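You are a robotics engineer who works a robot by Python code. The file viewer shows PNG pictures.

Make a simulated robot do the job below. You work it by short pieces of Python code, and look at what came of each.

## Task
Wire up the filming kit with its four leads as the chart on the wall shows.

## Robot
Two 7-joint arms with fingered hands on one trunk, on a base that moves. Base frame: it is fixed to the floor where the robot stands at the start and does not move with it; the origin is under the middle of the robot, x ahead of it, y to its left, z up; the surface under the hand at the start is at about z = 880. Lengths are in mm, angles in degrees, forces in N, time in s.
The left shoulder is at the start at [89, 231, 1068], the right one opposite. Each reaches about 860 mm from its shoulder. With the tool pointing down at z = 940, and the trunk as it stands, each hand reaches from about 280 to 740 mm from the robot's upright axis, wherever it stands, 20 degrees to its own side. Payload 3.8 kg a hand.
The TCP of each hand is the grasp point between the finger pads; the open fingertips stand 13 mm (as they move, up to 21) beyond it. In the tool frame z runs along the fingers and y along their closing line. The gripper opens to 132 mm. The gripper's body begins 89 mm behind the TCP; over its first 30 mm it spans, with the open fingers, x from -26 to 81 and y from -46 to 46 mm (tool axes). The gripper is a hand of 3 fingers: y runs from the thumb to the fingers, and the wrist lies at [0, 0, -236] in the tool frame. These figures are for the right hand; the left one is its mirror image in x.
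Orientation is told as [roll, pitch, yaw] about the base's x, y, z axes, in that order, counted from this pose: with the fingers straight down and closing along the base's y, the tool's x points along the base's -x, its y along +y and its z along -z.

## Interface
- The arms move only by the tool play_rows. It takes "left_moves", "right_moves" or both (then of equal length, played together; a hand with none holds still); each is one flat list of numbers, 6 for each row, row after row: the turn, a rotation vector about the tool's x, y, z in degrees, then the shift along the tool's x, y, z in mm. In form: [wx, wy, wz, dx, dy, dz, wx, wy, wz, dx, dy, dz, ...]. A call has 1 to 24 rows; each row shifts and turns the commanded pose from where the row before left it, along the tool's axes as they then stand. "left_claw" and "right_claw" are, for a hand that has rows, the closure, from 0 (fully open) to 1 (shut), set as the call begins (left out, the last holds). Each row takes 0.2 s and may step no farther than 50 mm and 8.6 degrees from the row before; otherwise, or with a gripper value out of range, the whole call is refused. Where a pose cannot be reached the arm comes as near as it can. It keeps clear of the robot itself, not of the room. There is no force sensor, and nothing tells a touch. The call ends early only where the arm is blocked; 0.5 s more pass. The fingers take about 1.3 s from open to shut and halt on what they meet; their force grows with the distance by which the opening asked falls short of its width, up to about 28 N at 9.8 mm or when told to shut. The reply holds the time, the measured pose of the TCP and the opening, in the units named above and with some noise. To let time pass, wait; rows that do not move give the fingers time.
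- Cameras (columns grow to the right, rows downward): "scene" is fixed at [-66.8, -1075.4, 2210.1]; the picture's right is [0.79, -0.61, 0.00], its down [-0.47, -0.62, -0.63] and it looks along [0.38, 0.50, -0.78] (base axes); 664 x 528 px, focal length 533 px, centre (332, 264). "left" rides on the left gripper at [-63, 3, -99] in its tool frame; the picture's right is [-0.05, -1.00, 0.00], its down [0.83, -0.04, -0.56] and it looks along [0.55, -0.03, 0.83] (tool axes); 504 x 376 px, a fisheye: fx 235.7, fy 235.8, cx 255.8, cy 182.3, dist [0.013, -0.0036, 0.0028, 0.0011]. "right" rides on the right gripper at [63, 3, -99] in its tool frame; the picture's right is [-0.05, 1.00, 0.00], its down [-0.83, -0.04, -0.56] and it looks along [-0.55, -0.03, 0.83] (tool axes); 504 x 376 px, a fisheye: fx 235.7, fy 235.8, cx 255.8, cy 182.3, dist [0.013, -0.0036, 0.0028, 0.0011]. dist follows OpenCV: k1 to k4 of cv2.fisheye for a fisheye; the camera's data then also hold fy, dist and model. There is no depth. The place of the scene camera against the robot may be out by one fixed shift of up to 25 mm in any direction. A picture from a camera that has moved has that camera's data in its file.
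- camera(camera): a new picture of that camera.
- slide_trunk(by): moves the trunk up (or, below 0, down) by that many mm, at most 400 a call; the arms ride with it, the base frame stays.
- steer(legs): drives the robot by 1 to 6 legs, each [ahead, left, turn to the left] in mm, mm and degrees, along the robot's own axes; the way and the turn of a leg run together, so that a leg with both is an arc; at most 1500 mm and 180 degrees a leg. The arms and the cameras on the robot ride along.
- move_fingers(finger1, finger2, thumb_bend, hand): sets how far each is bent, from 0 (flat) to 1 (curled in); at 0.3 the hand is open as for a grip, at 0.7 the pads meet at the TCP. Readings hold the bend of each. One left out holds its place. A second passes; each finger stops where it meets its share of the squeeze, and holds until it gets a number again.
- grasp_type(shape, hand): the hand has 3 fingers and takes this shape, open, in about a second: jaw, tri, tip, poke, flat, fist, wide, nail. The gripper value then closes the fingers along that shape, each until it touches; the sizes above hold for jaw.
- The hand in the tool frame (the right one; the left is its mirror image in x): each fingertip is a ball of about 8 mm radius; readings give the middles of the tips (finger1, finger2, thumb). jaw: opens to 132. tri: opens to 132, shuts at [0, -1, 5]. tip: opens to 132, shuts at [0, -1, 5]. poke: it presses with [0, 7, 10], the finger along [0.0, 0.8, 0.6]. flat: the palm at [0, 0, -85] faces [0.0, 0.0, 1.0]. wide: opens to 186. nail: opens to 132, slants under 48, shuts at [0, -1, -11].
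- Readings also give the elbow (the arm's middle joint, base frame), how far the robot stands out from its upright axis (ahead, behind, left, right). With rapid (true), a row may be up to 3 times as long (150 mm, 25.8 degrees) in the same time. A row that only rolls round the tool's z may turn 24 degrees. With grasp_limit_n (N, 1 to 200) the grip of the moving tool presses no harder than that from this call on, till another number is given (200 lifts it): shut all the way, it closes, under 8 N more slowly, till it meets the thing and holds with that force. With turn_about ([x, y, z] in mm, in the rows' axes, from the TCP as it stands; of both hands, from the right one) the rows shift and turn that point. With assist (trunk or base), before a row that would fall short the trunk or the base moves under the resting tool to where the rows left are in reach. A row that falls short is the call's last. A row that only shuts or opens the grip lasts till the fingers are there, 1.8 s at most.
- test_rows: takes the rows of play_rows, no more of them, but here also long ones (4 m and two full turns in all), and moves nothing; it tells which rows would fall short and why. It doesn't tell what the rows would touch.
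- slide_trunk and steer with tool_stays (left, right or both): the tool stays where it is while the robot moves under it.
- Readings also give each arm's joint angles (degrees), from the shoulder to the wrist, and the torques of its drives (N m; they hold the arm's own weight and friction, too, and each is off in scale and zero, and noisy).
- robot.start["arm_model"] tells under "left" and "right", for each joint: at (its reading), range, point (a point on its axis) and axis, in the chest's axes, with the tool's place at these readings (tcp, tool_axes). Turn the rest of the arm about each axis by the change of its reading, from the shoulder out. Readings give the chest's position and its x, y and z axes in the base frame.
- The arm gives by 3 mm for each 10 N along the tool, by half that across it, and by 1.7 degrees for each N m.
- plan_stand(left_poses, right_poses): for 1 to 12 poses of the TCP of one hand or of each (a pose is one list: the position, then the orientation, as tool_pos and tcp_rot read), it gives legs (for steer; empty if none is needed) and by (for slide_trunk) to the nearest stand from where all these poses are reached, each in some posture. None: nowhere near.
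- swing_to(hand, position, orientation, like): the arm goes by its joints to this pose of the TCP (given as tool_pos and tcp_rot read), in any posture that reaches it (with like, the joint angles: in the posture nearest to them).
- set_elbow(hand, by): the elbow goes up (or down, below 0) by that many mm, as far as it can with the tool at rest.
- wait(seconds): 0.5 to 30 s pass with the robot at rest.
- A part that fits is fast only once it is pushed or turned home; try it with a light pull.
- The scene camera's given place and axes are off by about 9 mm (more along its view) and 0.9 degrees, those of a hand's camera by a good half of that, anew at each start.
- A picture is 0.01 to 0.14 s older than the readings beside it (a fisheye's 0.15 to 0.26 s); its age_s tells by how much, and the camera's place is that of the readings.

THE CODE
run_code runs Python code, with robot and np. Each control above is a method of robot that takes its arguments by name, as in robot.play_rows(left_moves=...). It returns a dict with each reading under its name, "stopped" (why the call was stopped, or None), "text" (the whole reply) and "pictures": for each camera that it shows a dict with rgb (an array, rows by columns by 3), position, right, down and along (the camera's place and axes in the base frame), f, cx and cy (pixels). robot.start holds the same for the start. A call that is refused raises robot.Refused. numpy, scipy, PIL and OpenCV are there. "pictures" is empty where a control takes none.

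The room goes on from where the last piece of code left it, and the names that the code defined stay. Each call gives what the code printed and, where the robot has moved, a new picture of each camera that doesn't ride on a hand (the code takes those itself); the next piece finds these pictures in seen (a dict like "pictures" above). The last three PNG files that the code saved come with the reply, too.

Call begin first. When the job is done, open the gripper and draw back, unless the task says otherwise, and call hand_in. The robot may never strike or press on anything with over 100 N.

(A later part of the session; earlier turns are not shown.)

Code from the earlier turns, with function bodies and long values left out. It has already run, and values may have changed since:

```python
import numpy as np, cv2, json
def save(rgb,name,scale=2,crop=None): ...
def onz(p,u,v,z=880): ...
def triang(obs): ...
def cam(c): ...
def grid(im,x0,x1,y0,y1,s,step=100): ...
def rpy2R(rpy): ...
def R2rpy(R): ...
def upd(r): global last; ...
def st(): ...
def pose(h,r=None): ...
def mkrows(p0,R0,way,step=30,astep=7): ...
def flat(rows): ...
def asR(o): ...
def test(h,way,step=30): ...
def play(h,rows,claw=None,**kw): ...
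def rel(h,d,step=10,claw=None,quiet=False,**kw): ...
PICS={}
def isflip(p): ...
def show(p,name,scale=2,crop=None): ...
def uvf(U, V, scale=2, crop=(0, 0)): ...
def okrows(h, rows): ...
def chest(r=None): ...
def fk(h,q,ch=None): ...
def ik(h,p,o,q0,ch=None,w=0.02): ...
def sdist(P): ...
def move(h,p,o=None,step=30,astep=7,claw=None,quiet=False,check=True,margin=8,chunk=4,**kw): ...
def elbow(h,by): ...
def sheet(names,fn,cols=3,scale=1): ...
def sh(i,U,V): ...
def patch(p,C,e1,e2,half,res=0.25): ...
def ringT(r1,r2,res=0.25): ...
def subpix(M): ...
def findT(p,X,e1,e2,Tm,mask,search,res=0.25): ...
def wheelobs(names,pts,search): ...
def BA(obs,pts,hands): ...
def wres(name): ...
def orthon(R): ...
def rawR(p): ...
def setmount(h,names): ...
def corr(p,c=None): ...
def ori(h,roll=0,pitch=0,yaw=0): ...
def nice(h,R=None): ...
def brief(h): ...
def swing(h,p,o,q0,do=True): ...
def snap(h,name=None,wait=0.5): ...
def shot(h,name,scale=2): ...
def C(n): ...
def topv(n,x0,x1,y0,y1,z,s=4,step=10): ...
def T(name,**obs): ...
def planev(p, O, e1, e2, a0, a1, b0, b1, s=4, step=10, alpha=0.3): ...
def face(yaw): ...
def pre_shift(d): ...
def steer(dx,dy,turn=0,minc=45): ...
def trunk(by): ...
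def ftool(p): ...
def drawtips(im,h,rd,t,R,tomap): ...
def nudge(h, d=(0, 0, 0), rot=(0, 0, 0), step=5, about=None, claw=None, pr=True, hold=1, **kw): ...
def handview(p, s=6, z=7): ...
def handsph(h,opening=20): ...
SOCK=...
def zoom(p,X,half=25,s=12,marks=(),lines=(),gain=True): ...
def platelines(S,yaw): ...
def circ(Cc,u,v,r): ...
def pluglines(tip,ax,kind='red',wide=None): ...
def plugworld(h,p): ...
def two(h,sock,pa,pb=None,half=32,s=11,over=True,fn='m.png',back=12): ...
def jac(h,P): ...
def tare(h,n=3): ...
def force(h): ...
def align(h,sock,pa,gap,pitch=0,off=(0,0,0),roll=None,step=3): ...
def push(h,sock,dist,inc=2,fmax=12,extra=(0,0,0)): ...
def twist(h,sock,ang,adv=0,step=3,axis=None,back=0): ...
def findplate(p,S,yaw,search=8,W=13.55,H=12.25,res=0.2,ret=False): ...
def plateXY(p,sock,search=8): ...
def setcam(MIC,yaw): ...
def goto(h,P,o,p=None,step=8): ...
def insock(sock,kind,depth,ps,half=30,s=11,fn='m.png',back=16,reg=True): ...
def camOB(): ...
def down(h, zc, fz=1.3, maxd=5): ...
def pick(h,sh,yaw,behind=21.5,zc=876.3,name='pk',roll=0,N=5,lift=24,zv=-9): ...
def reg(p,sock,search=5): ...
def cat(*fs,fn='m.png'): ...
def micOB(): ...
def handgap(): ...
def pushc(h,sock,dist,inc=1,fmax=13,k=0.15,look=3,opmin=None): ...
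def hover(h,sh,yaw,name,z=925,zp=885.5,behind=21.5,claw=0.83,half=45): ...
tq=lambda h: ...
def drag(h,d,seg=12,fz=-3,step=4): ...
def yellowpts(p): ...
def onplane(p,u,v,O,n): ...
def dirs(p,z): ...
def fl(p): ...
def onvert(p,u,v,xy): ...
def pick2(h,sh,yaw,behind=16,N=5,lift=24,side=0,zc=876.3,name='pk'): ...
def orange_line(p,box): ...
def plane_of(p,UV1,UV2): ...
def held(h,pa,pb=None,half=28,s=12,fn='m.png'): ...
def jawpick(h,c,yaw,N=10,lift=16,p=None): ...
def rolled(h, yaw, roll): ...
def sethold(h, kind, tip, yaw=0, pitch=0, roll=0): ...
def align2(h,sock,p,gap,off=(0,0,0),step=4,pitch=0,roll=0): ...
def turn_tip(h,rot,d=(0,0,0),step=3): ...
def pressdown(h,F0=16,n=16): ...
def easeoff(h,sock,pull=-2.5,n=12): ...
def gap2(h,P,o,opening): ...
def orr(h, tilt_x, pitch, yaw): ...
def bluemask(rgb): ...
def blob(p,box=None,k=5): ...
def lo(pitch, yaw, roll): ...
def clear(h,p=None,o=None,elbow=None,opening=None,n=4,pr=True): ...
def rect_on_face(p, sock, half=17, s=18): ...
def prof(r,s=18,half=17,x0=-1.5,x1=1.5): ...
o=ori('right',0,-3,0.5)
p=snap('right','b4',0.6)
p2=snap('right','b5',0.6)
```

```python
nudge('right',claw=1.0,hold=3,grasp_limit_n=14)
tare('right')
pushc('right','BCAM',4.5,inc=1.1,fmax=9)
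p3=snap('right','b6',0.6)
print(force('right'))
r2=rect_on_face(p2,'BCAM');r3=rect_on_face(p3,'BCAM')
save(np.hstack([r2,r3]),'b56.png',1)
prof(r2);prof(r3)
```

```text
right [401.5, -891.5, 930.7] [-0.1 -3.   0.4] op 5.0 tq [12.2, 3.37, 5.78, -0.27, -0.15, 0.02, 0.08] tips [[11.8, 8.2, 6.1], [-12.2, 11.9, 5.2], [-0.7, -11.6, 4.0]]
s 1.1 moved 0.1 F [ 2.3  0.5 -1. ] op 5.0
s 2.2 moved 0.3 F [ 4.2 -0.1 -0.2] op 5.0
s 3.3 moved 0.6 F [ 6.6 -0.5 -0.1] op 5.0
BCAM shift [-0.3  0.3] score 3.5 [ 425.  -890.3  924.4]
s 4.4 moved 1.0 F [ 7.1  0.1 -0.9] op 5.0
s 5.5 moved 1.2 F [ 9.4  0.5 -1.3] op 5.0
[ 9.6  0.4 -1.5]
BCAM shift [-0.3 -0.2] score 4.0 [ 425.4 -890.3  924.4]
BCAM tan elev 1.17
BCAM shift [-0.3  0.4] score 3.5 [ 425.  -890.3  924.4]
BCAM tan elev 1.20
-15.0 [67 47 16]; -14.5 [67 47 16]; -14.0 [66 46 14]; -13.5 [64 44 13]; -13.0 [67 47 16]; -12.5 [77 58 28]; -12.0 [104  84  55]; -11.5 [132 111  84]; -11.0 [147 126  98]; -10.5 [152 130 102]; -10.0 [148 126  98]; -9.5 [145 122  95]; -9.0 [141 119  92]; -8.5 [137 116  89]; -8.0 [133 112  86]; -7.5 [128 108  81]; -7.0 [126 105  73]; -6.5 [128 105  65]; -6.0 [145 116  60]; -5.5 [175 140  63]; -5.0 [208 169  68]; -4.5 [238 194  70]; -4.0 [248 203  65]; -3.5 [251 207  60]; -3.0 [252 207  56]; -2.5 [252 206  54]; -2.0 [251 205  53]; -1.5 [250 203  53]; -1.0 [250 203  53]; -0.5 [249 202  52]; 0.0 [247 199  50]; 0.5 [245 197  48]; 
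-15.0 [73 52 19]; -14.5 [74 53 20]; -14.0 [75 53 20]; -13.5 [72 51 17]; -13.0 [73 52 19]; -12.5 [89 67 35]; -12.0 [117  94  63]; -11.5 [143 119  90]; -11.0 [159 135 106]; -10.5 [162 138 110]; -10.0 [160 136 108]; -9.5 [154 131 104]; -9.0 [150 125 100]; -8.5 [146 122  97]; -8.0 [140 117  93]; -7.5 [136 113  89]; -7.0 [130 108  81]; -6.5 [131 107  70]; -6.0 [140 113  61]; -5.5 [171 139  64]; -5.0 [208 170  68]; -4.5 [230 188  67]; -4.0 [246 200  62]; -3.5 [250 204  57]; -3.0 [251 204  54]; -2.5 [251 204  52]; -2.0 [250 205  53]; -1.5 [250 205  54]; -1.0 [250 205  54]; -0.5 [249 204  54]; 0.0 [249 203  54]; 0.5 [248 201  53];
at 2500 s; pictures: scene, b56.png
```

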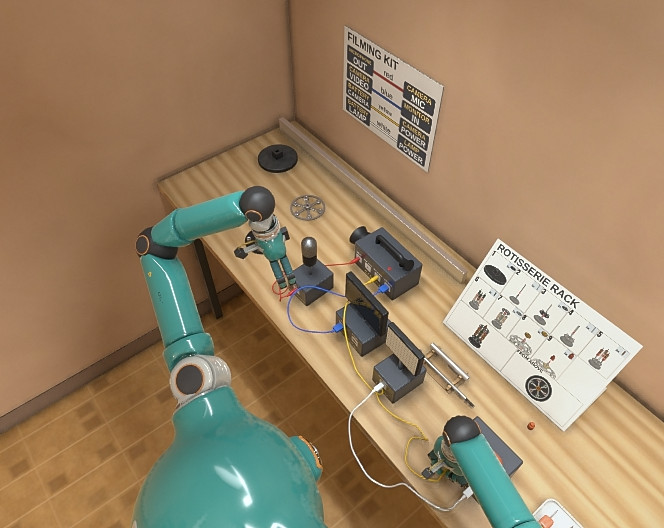

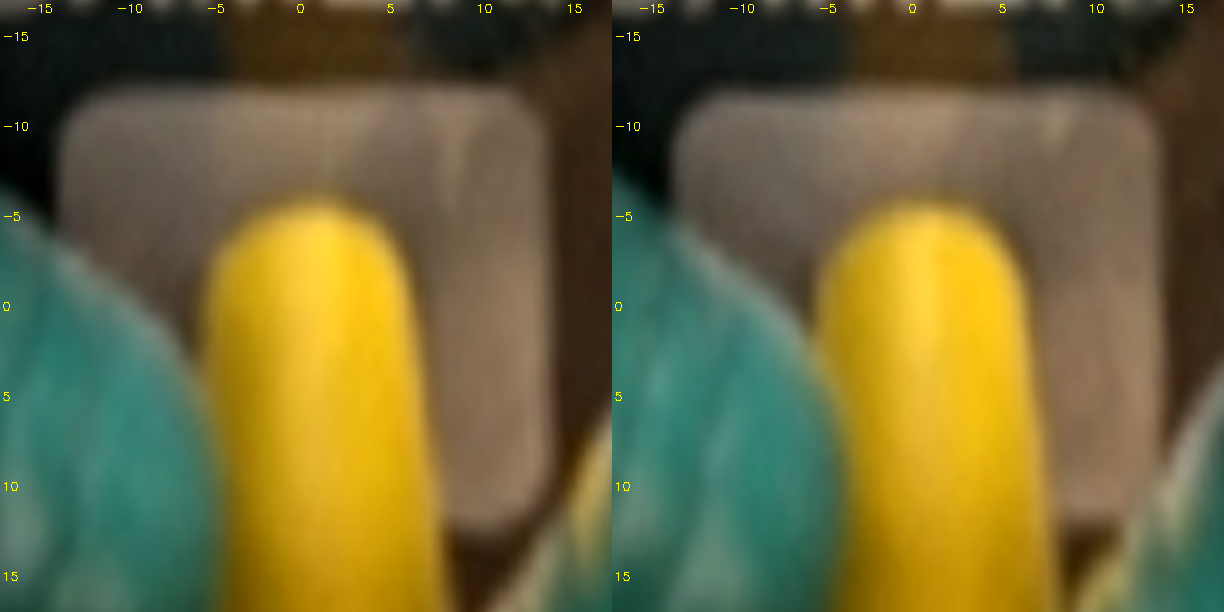

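```python
easeoff('right','BCAM',pull=0.8)
print(force('right'))
nudge('right',claw=0.76,hold=4)
move('right',[400,-890.8,962],o,step=6,margin=-5)
p=snap('right','b7',0.6)
r=rect_on_face(p,'BCAM');prof(r)
move('right',[392,-892,975],o,step=8,margin=-5)
move('right',[394,-957,975],o,step=15,margin=-5,claw=0.72)
move('right',[399,-957,960],o,step=8,margin=-5)
p2=snap('right','b8',0.6)
print(plateXY(p2,'BLAMP'))
save(np.hstack([p['rgb'],p2['rgb']]),'b78.png',1.5)
```

```text
[402.7, -891.3, 929.4] [ 8.   0.5 -0.8]
[402.5, -891.3, 929.5] [ 5.8 -0.2 -1. ]
[402.3, -891.2, 929.6] [ 3.4  0.8 -0.6]
[402.0, -891.4, 929.7] [-0.1 -0.8  0. ]
[ 1.1 -1.3  0. ]
right [403.4, -891.6, 930.3] [-0.1 -3.1  0.4] op 31.8 tq [11.63, 2.95, 5.69, -0.54, -0.04, -0.02, 0.12] tips [[12.6, 23.5, 4.8], [-11.9, 23.7, 6.1], [-0.3, -25.0, 3.5]]
right pos [399.5, -891.0, 961.3] ori [-0.1 -3.1  0.4] open 31.8 q [115.1, 76.0, -86.1, 122.7, 100.8, -79.9, -19.7] elb [260.6, -1159.4, 1242.0] t 2506.1
 clear [(4, ('fing', 'battery')), (4, ('tip', 'battery')), (53, ('hbox', 'bathandle'))]
BCAM shift [-0.2  0.5] score 4.7 [ 424.9 -890.4  924.4]
BCAM tan elev 1.51
-15.0 [65 44 13]; -14.5 [64 43 12]; -14.0 [65 44 12]; -13.5 [68 47 15]; -13.0 [84 62 30]; -12.5 [103  80  49]; -12.0 [128 104  73]; -11.5 [145 120  89]; -11.0 [162 136 104]; -10.5 [170 143 112]; -10.0 [173 146 115]; -9.5 [171 144 113]; -9.0 [166 139 108]; -8.5 [161 134 102]; -8.0 [157 129  95]; -7.5 [154 125  85]; -7.0 [155 125  76]; -6.5 [163 130  68]; -6.0 [175 140  64]; -5.5 [194 155  60]; -5.0 [210 168  58]; -4.5 [228 183  55]; -4.0 [239 191  53]; -3.5 [247 198  51]; -3.0 [251 202  49]; -2.5 [252 202  48]; -2.0 [252 203  46]; -1.5 [252 203  46]; -1.0 [253 202  45]; -0.5 [253 202  44]; 0.0 [252 200  43]; 0.5 [252 199  42]; 
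right pos [392.3, -893.8, 976.3] ori [ 0.3 -2.7  1. ] open 31.8 q [116.2, 77.4, -84.8, 123.6, 103.1, -81.4, -20.5] elb [251.6, -1160.1, 1243.0] t 2507.5
 clear [(11, ('fing', 'battery')), (11, ('tip', 'battery')), (58, ('tip', 'bathandle'))]
right pos [394.1, -955.5, 974.3] ori [-0.  -3.   0.5] open 35.8 q [113.3, 87.1, -85.6, 123.8, 102.3, -81.2, -30.0] elb [209.2, -1199.8, 1244.1] t 2508.9
 clear [(10, ('fing', 'battery')), (10, ('tip', 'battery')), (55, ('fing', 'bathandle'))]
right pos [398.2, -957.2, 960.1] ori [-0.2 -2.9  0.2] open 35.8 q [111.5, 86.4, -86.2, 123.2, 100.4, -79.7, -30.2] elb [209.5, -1196.8, 1238.4] t 2509.8
 clear [(6, ('fing', 'battery')), (6, ('tip', 'battery')), (51, ('fing', 'bathandle'))]
BLAMP shift [-0.2  0.2] score 4.3 [ 426.  -956.8  924.6]
[ 426.  -956.8  924.6]
at 2510 s; pictures: scene, b78.png
```

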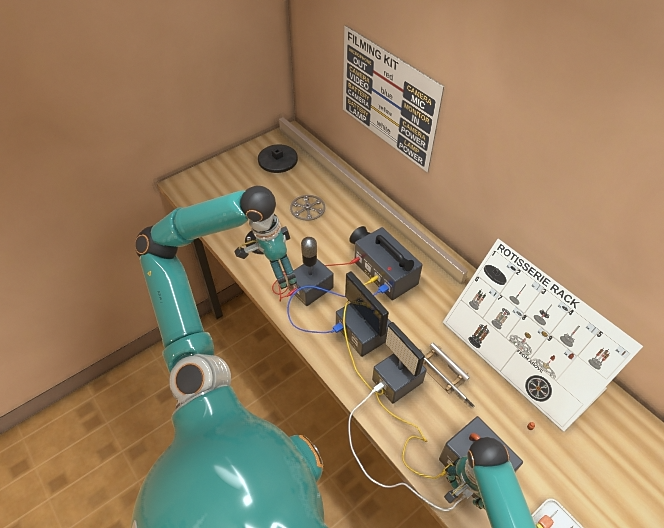

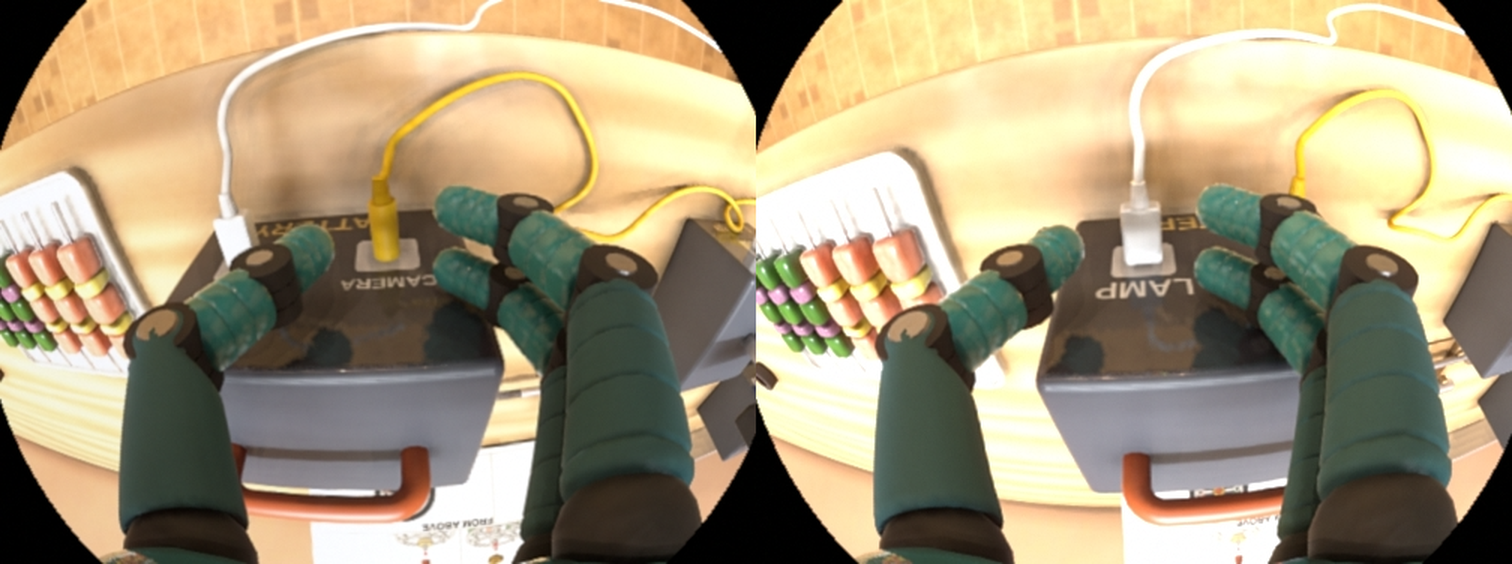

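```python
move('right',[402.5,-956.9,940],o,step=6,margin=-5)
goto('right',np.array([403.3,-956.9,930.3]),o)
brief('right')
p=snap('right','b9',0.6)
tare('right')
nudge('right',claw=1.0,hold=4,grasp_limit_n=5)
p2=snap('right','b10',0.6)
print(force('right'))
save(np.hstack([p['rgb'],p2['rgb']]),'b910.png',1.5)
```

```text
right pos [403.2, -956.7, 939.8] ori [-0.1 -3.   0.4] open 35.8 q [109.1, 85.2, -87.1, 122.8, 97.9, -77.5, -29.8] elb [220.2, -1196.3, 1227.0] t 2511.5
 clear [(1, ('fing', 'battery')), (1, ('tip', 'battery')), (35, ('hbox', 'bathandle'))]
right pos [402.9, -957.5, 930.6] ori [-0.1 -3.1  0.3] open 35.8 q [108.0, 84.9, -87.5, 123.0, 96.7, -76.5, -29.5] elb [221.7, -1193.8, 1223.2] t 2512.8
right [404.1, -957.8, 928.8] [ 0.  -3.   0.4] op 10.9 tq [10.85, 4.12, 5.62, -0.4, -0.1, -0.01, 0.06] tips [[12.5, 10.4, 5.0], [-12.0, 15.1, 5.1], [-0.4, -15.8, 4.3]]
[ 0.6 -0.1  0.4]
at 2518 s; pictures: scene, b910.png
```

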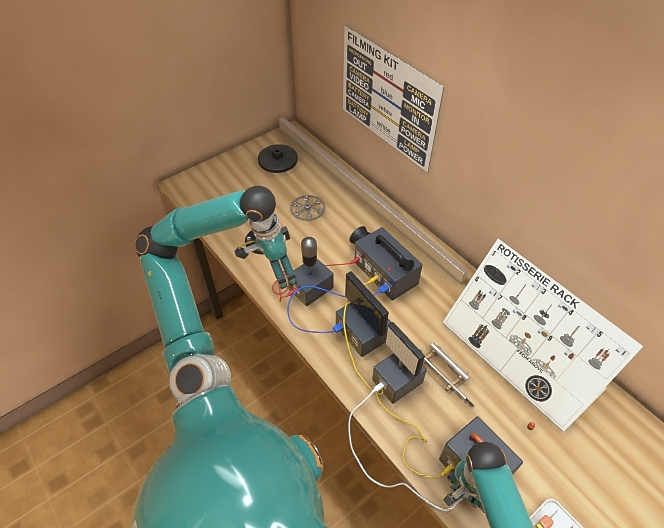

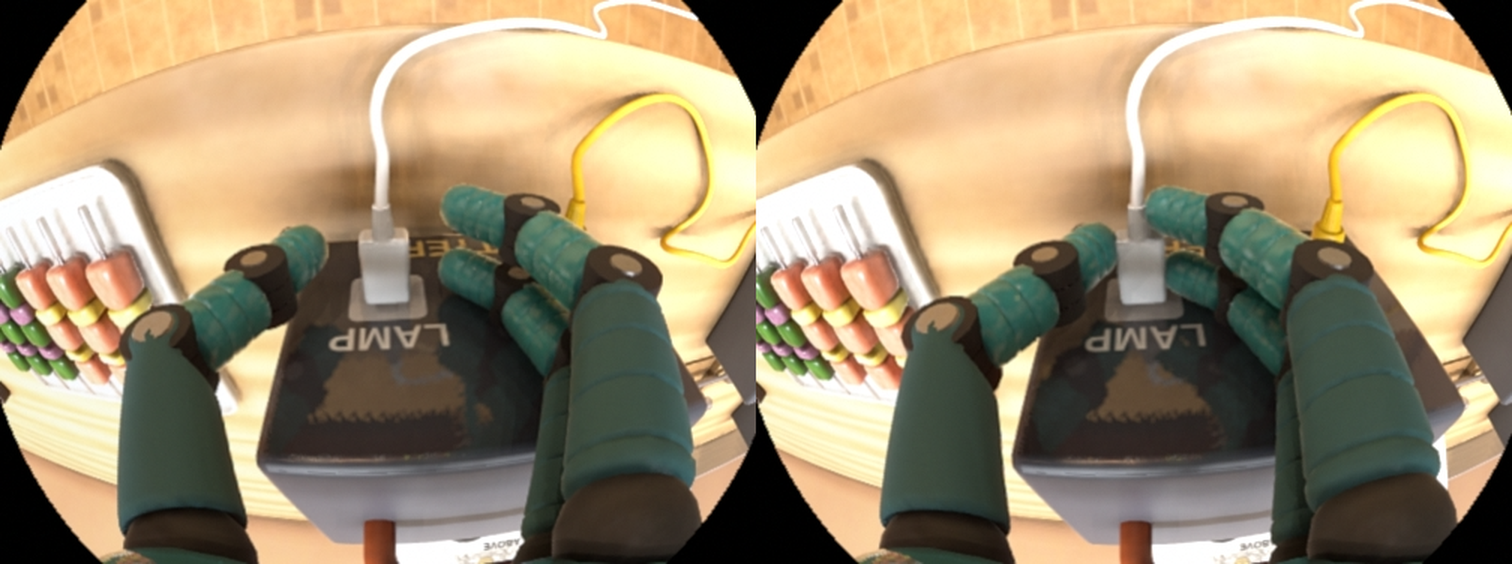

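```python
nudge('right',claw=1.0,hold=3,grasp_limit_n=13)
tare('right')
pushc('right','BLAMP',4.5,inc=1.1,fmax=8.5)
p3=snap('right','b11',0.6)
print(force('right'))
r2=rect_on_face(p2,'BLAMP');r3=rect_on_face(p3,'BLAMP')
save(np.hstack([r2,r3]),'b1011.png',1)
prof(r2,x0=-3,x1=3);prof(r3,x0=-3,x1=3)
```

```text
right [404.1, -957.9, 928.8] [ 0.  -3.   0.4] op 10.7 tq [10.79, 3.28, 5.99, -0.56, -0.09, 0.02, 0.08] tips [[12.3, 8.8, 4.8], [-11.5, 14.1, 4.8], [-0.1, -14.3, 4.1]]
s 1.1 moved 0.3 F [ 3.3  1.  -0.4] op 10.6
s 2.2 moved 0.3 F [ 3.2  0.9 -0.5] op 10.7
s 3.3 moved -0.3 F [ 5.6  0.9 -1. ] op 10.7
BLAMP shift [0.  0.3] score 3.4 [ 426.  -957.   924.6]
s 4.4 moved -0.1 F [ 7.1  0.  -0.5] op 10.7
s 5.5 moved 0.2 F [ 9.4  0.1 -0.2] op 11.0
[ 9.8  0.4 -1.2]
BLAMP shift [-0.1  0.3] score 3.7 [ 425.9 -956.9  924.6]
BLAMP tan elev 1.18
BLAMP shift [-0.2 -0.1] score 3.4 [ 426.3 -956.8  924.6]
BLAMP tan elev 1.19
-15.0 [88 79 72]; -14.5 [73 65 60]; -14.0 [65 58 54]; -13.5 [62 56 52]; -13.0 [65 58 54]; -12.5 [83 74 68]; -12.0 [110 100  92]; -11.5 [132 120 111]; -11.0 [145 132 121]; -10.5 [147 134 122]; -10.0 [144 131 119]; -9.5 [141 128 116]; -9.0 [138 125 114]; -8.5 [133 120 109]; -8.0 [129 116 105]; -7.5 [125 112 102]; -7.0 [121 109  99]; -6.5 [117 106  97]; -6.0 [114 103  93]; -5.5 [108  97  88]; -5.0 [104  95  87]; -4.5 [116 108 102]; -4.0 [150 144 139]; -3.5 [193 190 187]; -3.0 [226 225 224]; -2.5 [246 246 246]; -2.0 [251 252 252]; -1.5 [250 250 251]; -1.0 [247 248 249]; -0.5 [245 246 246]; 0.0 [243 244 244]; 0.5 [241 242 242]; 
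-15.0 [92 83 75]; -14.5 [76 68 63]; -14.0 [67 60 56]; -13.5 [65 58 54]; -13.0 [67 60 55]; -12.5 [83 76 69]; -12.0 [112 102  94]; -11.5 [137 126 116]; -11.0 [153 140 129]; -10.5 [155 142 130]; -10.0 [151 138 126]; -9.5 [145 132 121]; -9.0 [139 127 116]; -8.5 [135 123 112]; -8.0 [131 120 109]; -7.5 [128 117 105]; -7.0 [125 114 103]; -6.5 [122 110 100]; -6.0 [118 107  97]; -5.5 [113 102  92]; -5.0 [111 101  93]; -4.5 [121 112 105]; -4.0 [148 141 136]; -3.5 [188 184 181]; -3.0 [225 224 222]; -2.5 [244 244 244]; -2.0 [246 247 247]; -1.5 [245 247 247]; -1.0 [244 246 247]; -0.5 [243 245 246]; 0.0 [242 243 245]; 0.5 [240 241 242];
at 2524 s; pictures: scene, b1011.png
```

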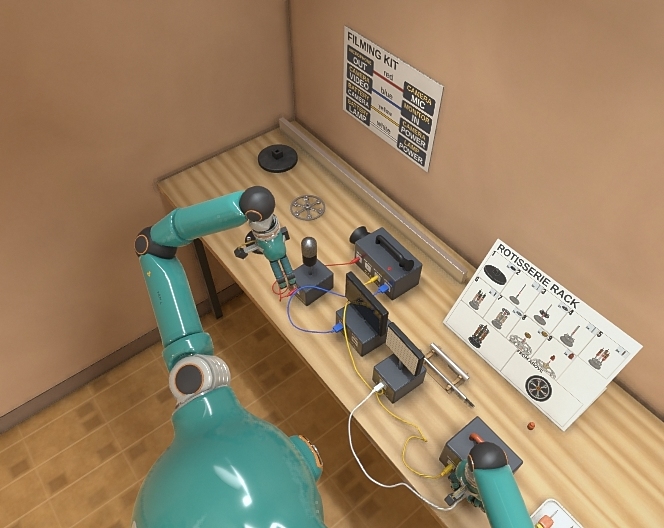

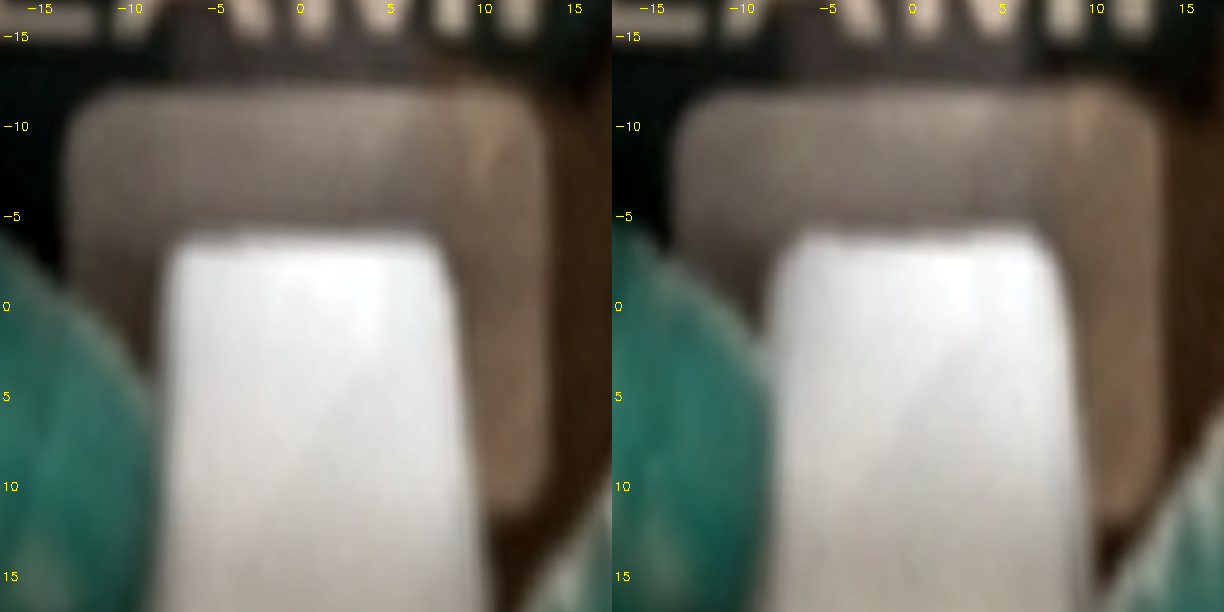

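```python
easeoff('right','BLAMP',pull=0.8)
print(force('right'))
nudge('right',claw=0.72,hold=4)
move('right',[401,-957,962],o,step=6,margin=-5)
move('right',[385,-950,985],o,step=8,margin=-5)
move('right',[378,-925,990],ori('right',0,-5,0),step=12,margin=-5,claw=0.0)
p=snap('right','b12',1.2)
ra=rect_on_face(p,'BCAM');rb=rect_on_face(p,'BLAMP')
save(p['rgb'],'b12.png',2); save(np.hstack([ra,rb]),'b12r.png',1)
```

```text
[404.2, -957.7, 929.6] [ 8.2 -0.1 -0.2]
[403.9, -957.6, 929.7] [4.3 0.3 1.6]
[403.7, -957.4, 929.9] [1.9 1.2 2.3]
[404.0, -957.3, 929.0] [-2.8  1.7  2.2]
[-0.8  1.   1. ]
right [402.7, -957.2, 931.2] [ 0.3 -3.3  0.3] op 38.4 tq [10.93, 3.4, 5.85, -0.38, -0.06, 0.02, 0.06] tips [[12.1, 26.7, 4.8], [-11.7, 26.1, 5.2], [0.0, -27.5, 3.2]]
right pos [402.3, -955.6, 961.8] ori [-0.1 -3.   0.3] open 38.4 q [111.8, 85.6, -86.7, 122.3, 100.5, -79.5, -30.4] elb [215.0, -1195.0, 1237.1] t 2530.7
 clear [(1, ('fing', 'battery')), (2, ('tip', 'battery')), (47, ('fing', 'bathandle'))]
right pos [385.2, -950.1, 984.1] ori [-0.1 -2.9  0.8] open 38.4 q [114.1, 87.2, -84.6, 125.2, 103.5, -82.3, -28.9] elb [208.1, -1198.5, 1247.7] t 2532.0
 clear [(19, ('tip', 'battery')), (20, ('fing', 'battery')), (64, ('fing', 'bathandle'))]
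right pos [377.8, -926.3, 990.5] ori [ 0.2 -5.  -0.1] open 131.9 q [115.5, 85.0, -83.2, 128.5, 102.6, -81.9, -21.8] elb [217.5, -1188.7, 1252.3] t 2533.1
 clear [(25, ('tip', 'battery')), (33, ('fing', 'battery')), (74, ('tip', 'bathandle'))]
BCAM shift [0.6 0.2] score 3.7 [ 425.2 -891.2  924.4]
BCAM tan elev 1.41
BLAMP shift [0.1 0.1] score 3.2 [ 426.2 -957.1  924.6]
BLAMP tan elev 1.40
at 2534 s; pictures: scene, b12.png, b12r.png
```

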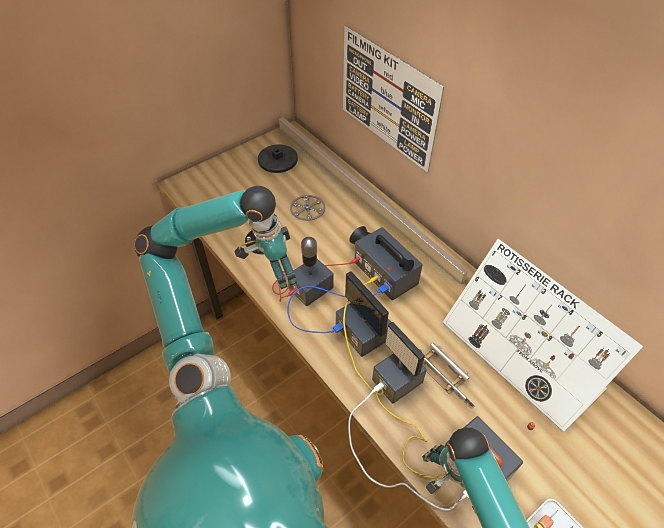

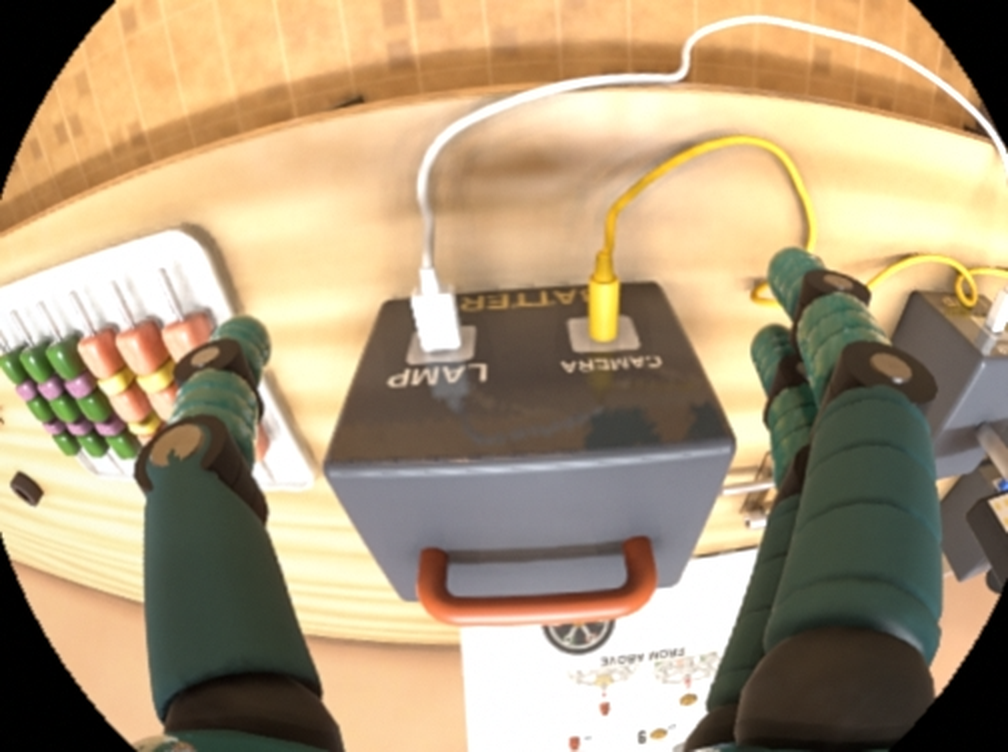

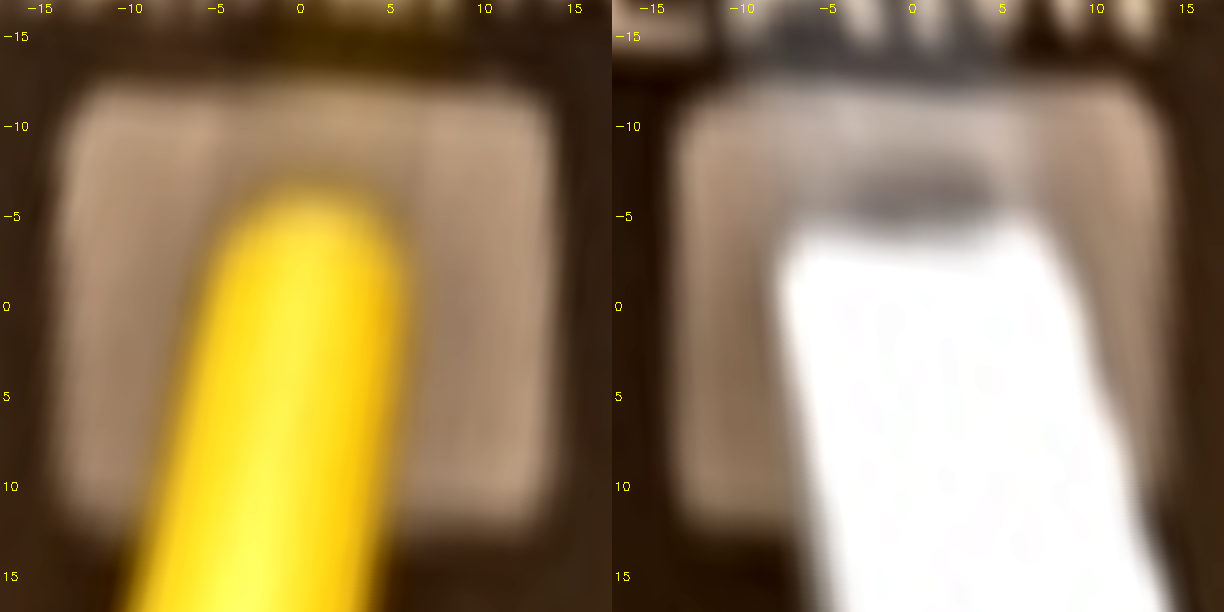

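```python
o=ori('right',0,-5,0)
move('right',[375,-915,1090],o,step=20)
move('right',[385,-860,1195],o,step=25)
nudge('left',claw=0.0,hold=3)
steer(-220,0)
upd(robot.wait(seconds=5))
s=cam('scene')
s0=robot.start['pictures']['scene']['rgb']
crop=lambda a:a[110:528,200:620]
save(np.hstack([crop(s0),crop(s['rgb'])]),'cmp.png',2)
pr_=snap('right','f1',0.6); pl_=snap('left','f2',0.6)
save(np.hstack([pl_['rgb'][::-1,::-1],pr_['rgb'][::-1,::-1]]),'fin.png',1.8)
```

```text
right pos [376.6, -913.9, 1089.3] ori [ 0.2 -4.9 -0.1] open 131.9 q [126.6, 83.3, -77.8, 120.9, 114.8, -93.5, -23.3] elb [214.6, -1175.0, 1281.9] t 2536.0
 clear [(97, ('tip', 'bathandle')), (97, ('tip', 'battery')), (112, ('fing', 'bathandle'))]
right pos [383.3, -858.9, 1194.5] ori [-0.5 -5.3  0.4] open 131.9 q [139.0, 70.4, -75.0, 103.9, 122.5, -105.0, -21.1] elb [248.3, -1111.9, 1326.1] t 2537.5
 clear [(142, ('tip', 'lamppanel')), (146, ('fing', 'lamppanel')), (176, ('tip', 'bathandle'))]
left [326.2, -356.6, 1199.4] [  0.2  -8.  -14.8] op 132.1 tq [6.1, -3.02, 4.54, -2.89, -0.03, 0.18, 0.0] tips [[-11.7, 73.4, 5.9], [11.3, 73.5, 4.9], [-0.7, -75.0, 4.2]]
shift clearance [(146, ('tip', 'mic')), (142, ('tip', 'lamppanel'))]
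base [-240.5, -699.0, -0.2]
left pos [106.1, -356.9, 1199.6] ori [  0.2  -8.  -14.9] open 132.1 q [135.2, 103.2, -70.7, 112.0, 122.5, -112.7, -58.4] elb [-109.0, -177.5, 1273.7] t 2541.5
right pos [164.2, -858.9, 1196.2] ori [-0.4 -5.3  0.3] open 131.9 q [139.0, 70.5, -75.0, 103.8, 122.5, -105.0, -21.2] elb [26.8, -1112.6, 1330.9] t 2541.5
at 2548 s; pictures: scene, cmp.png, fin.png
```

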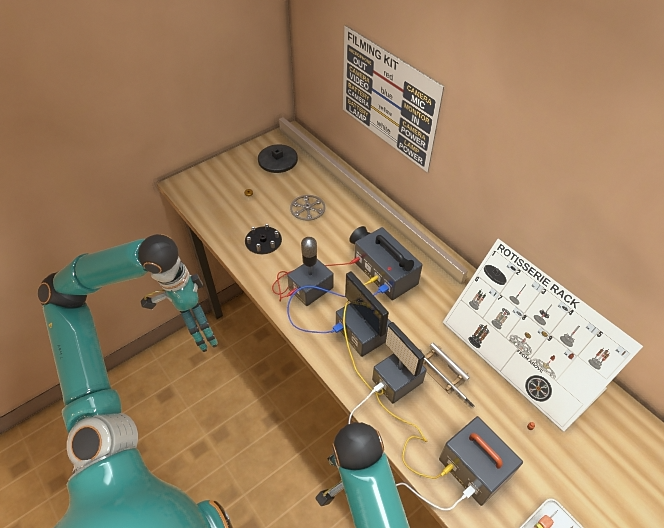

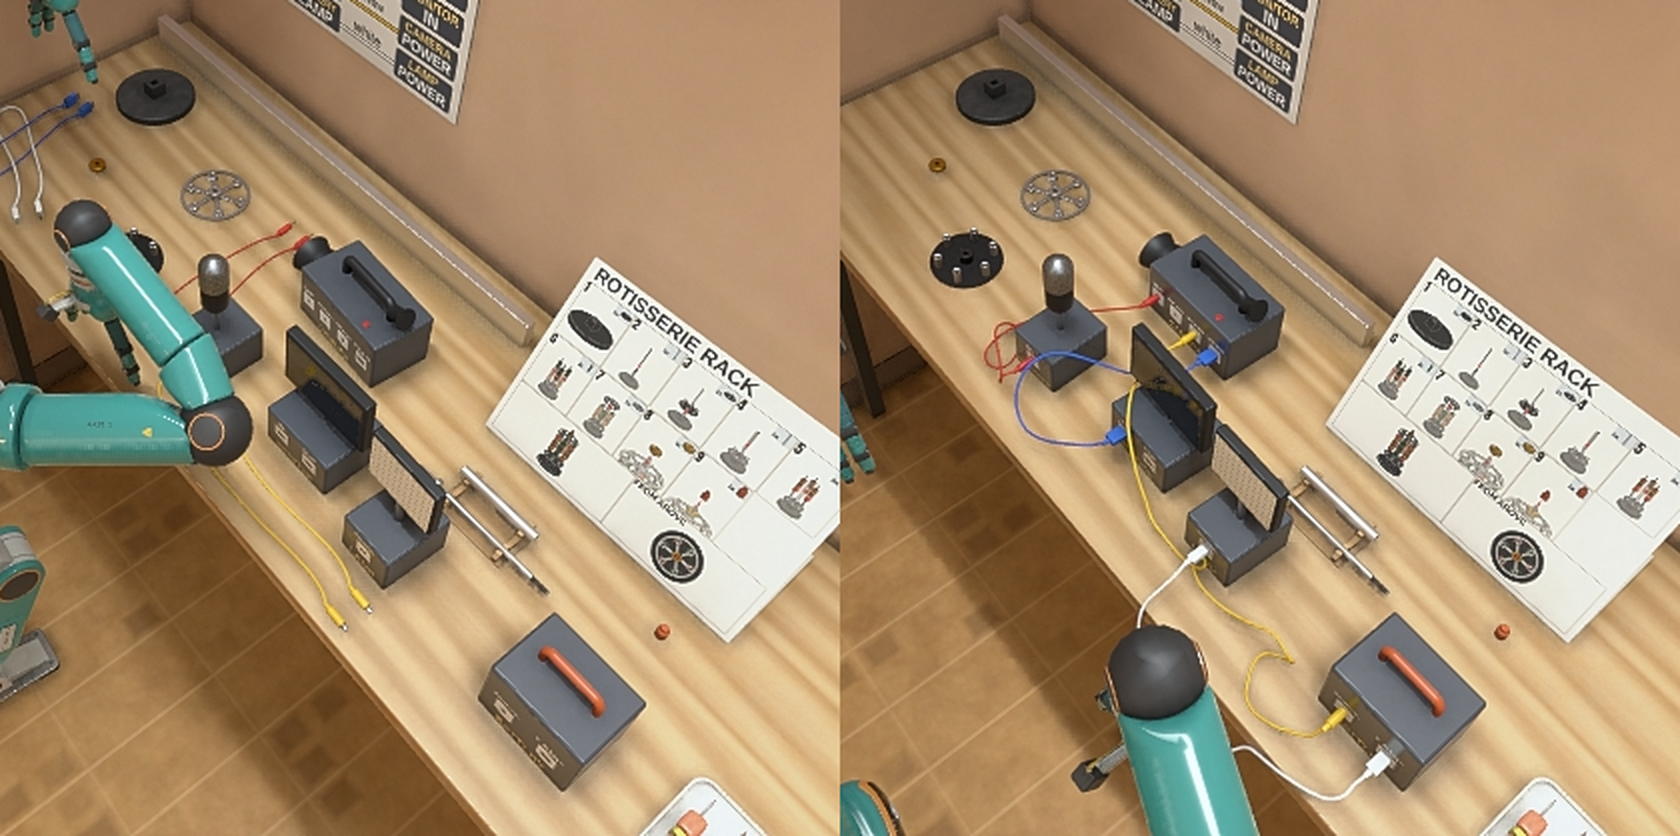

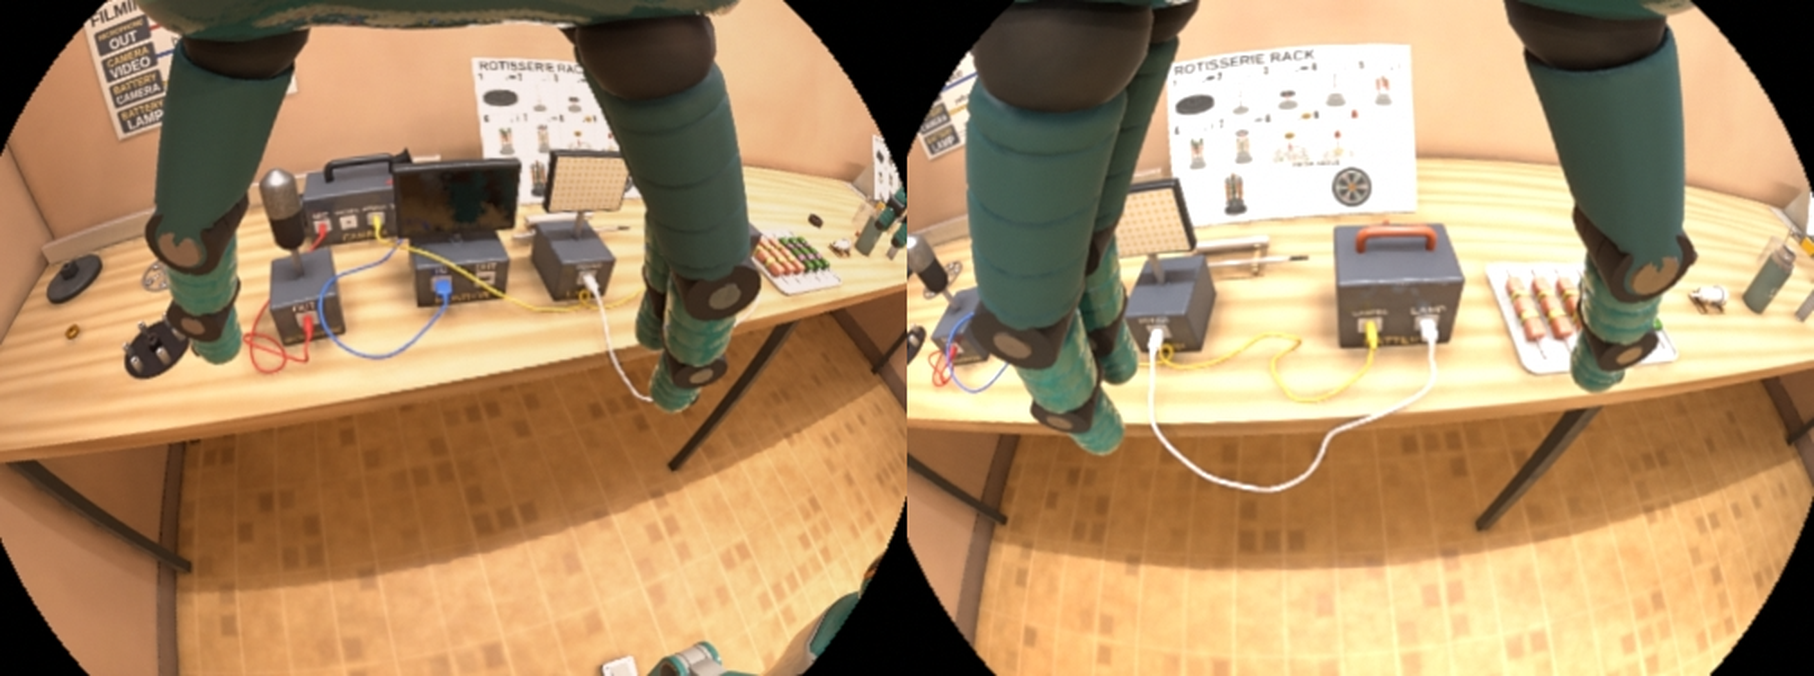

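Request:
hand_in()

```text
Handed in.
```

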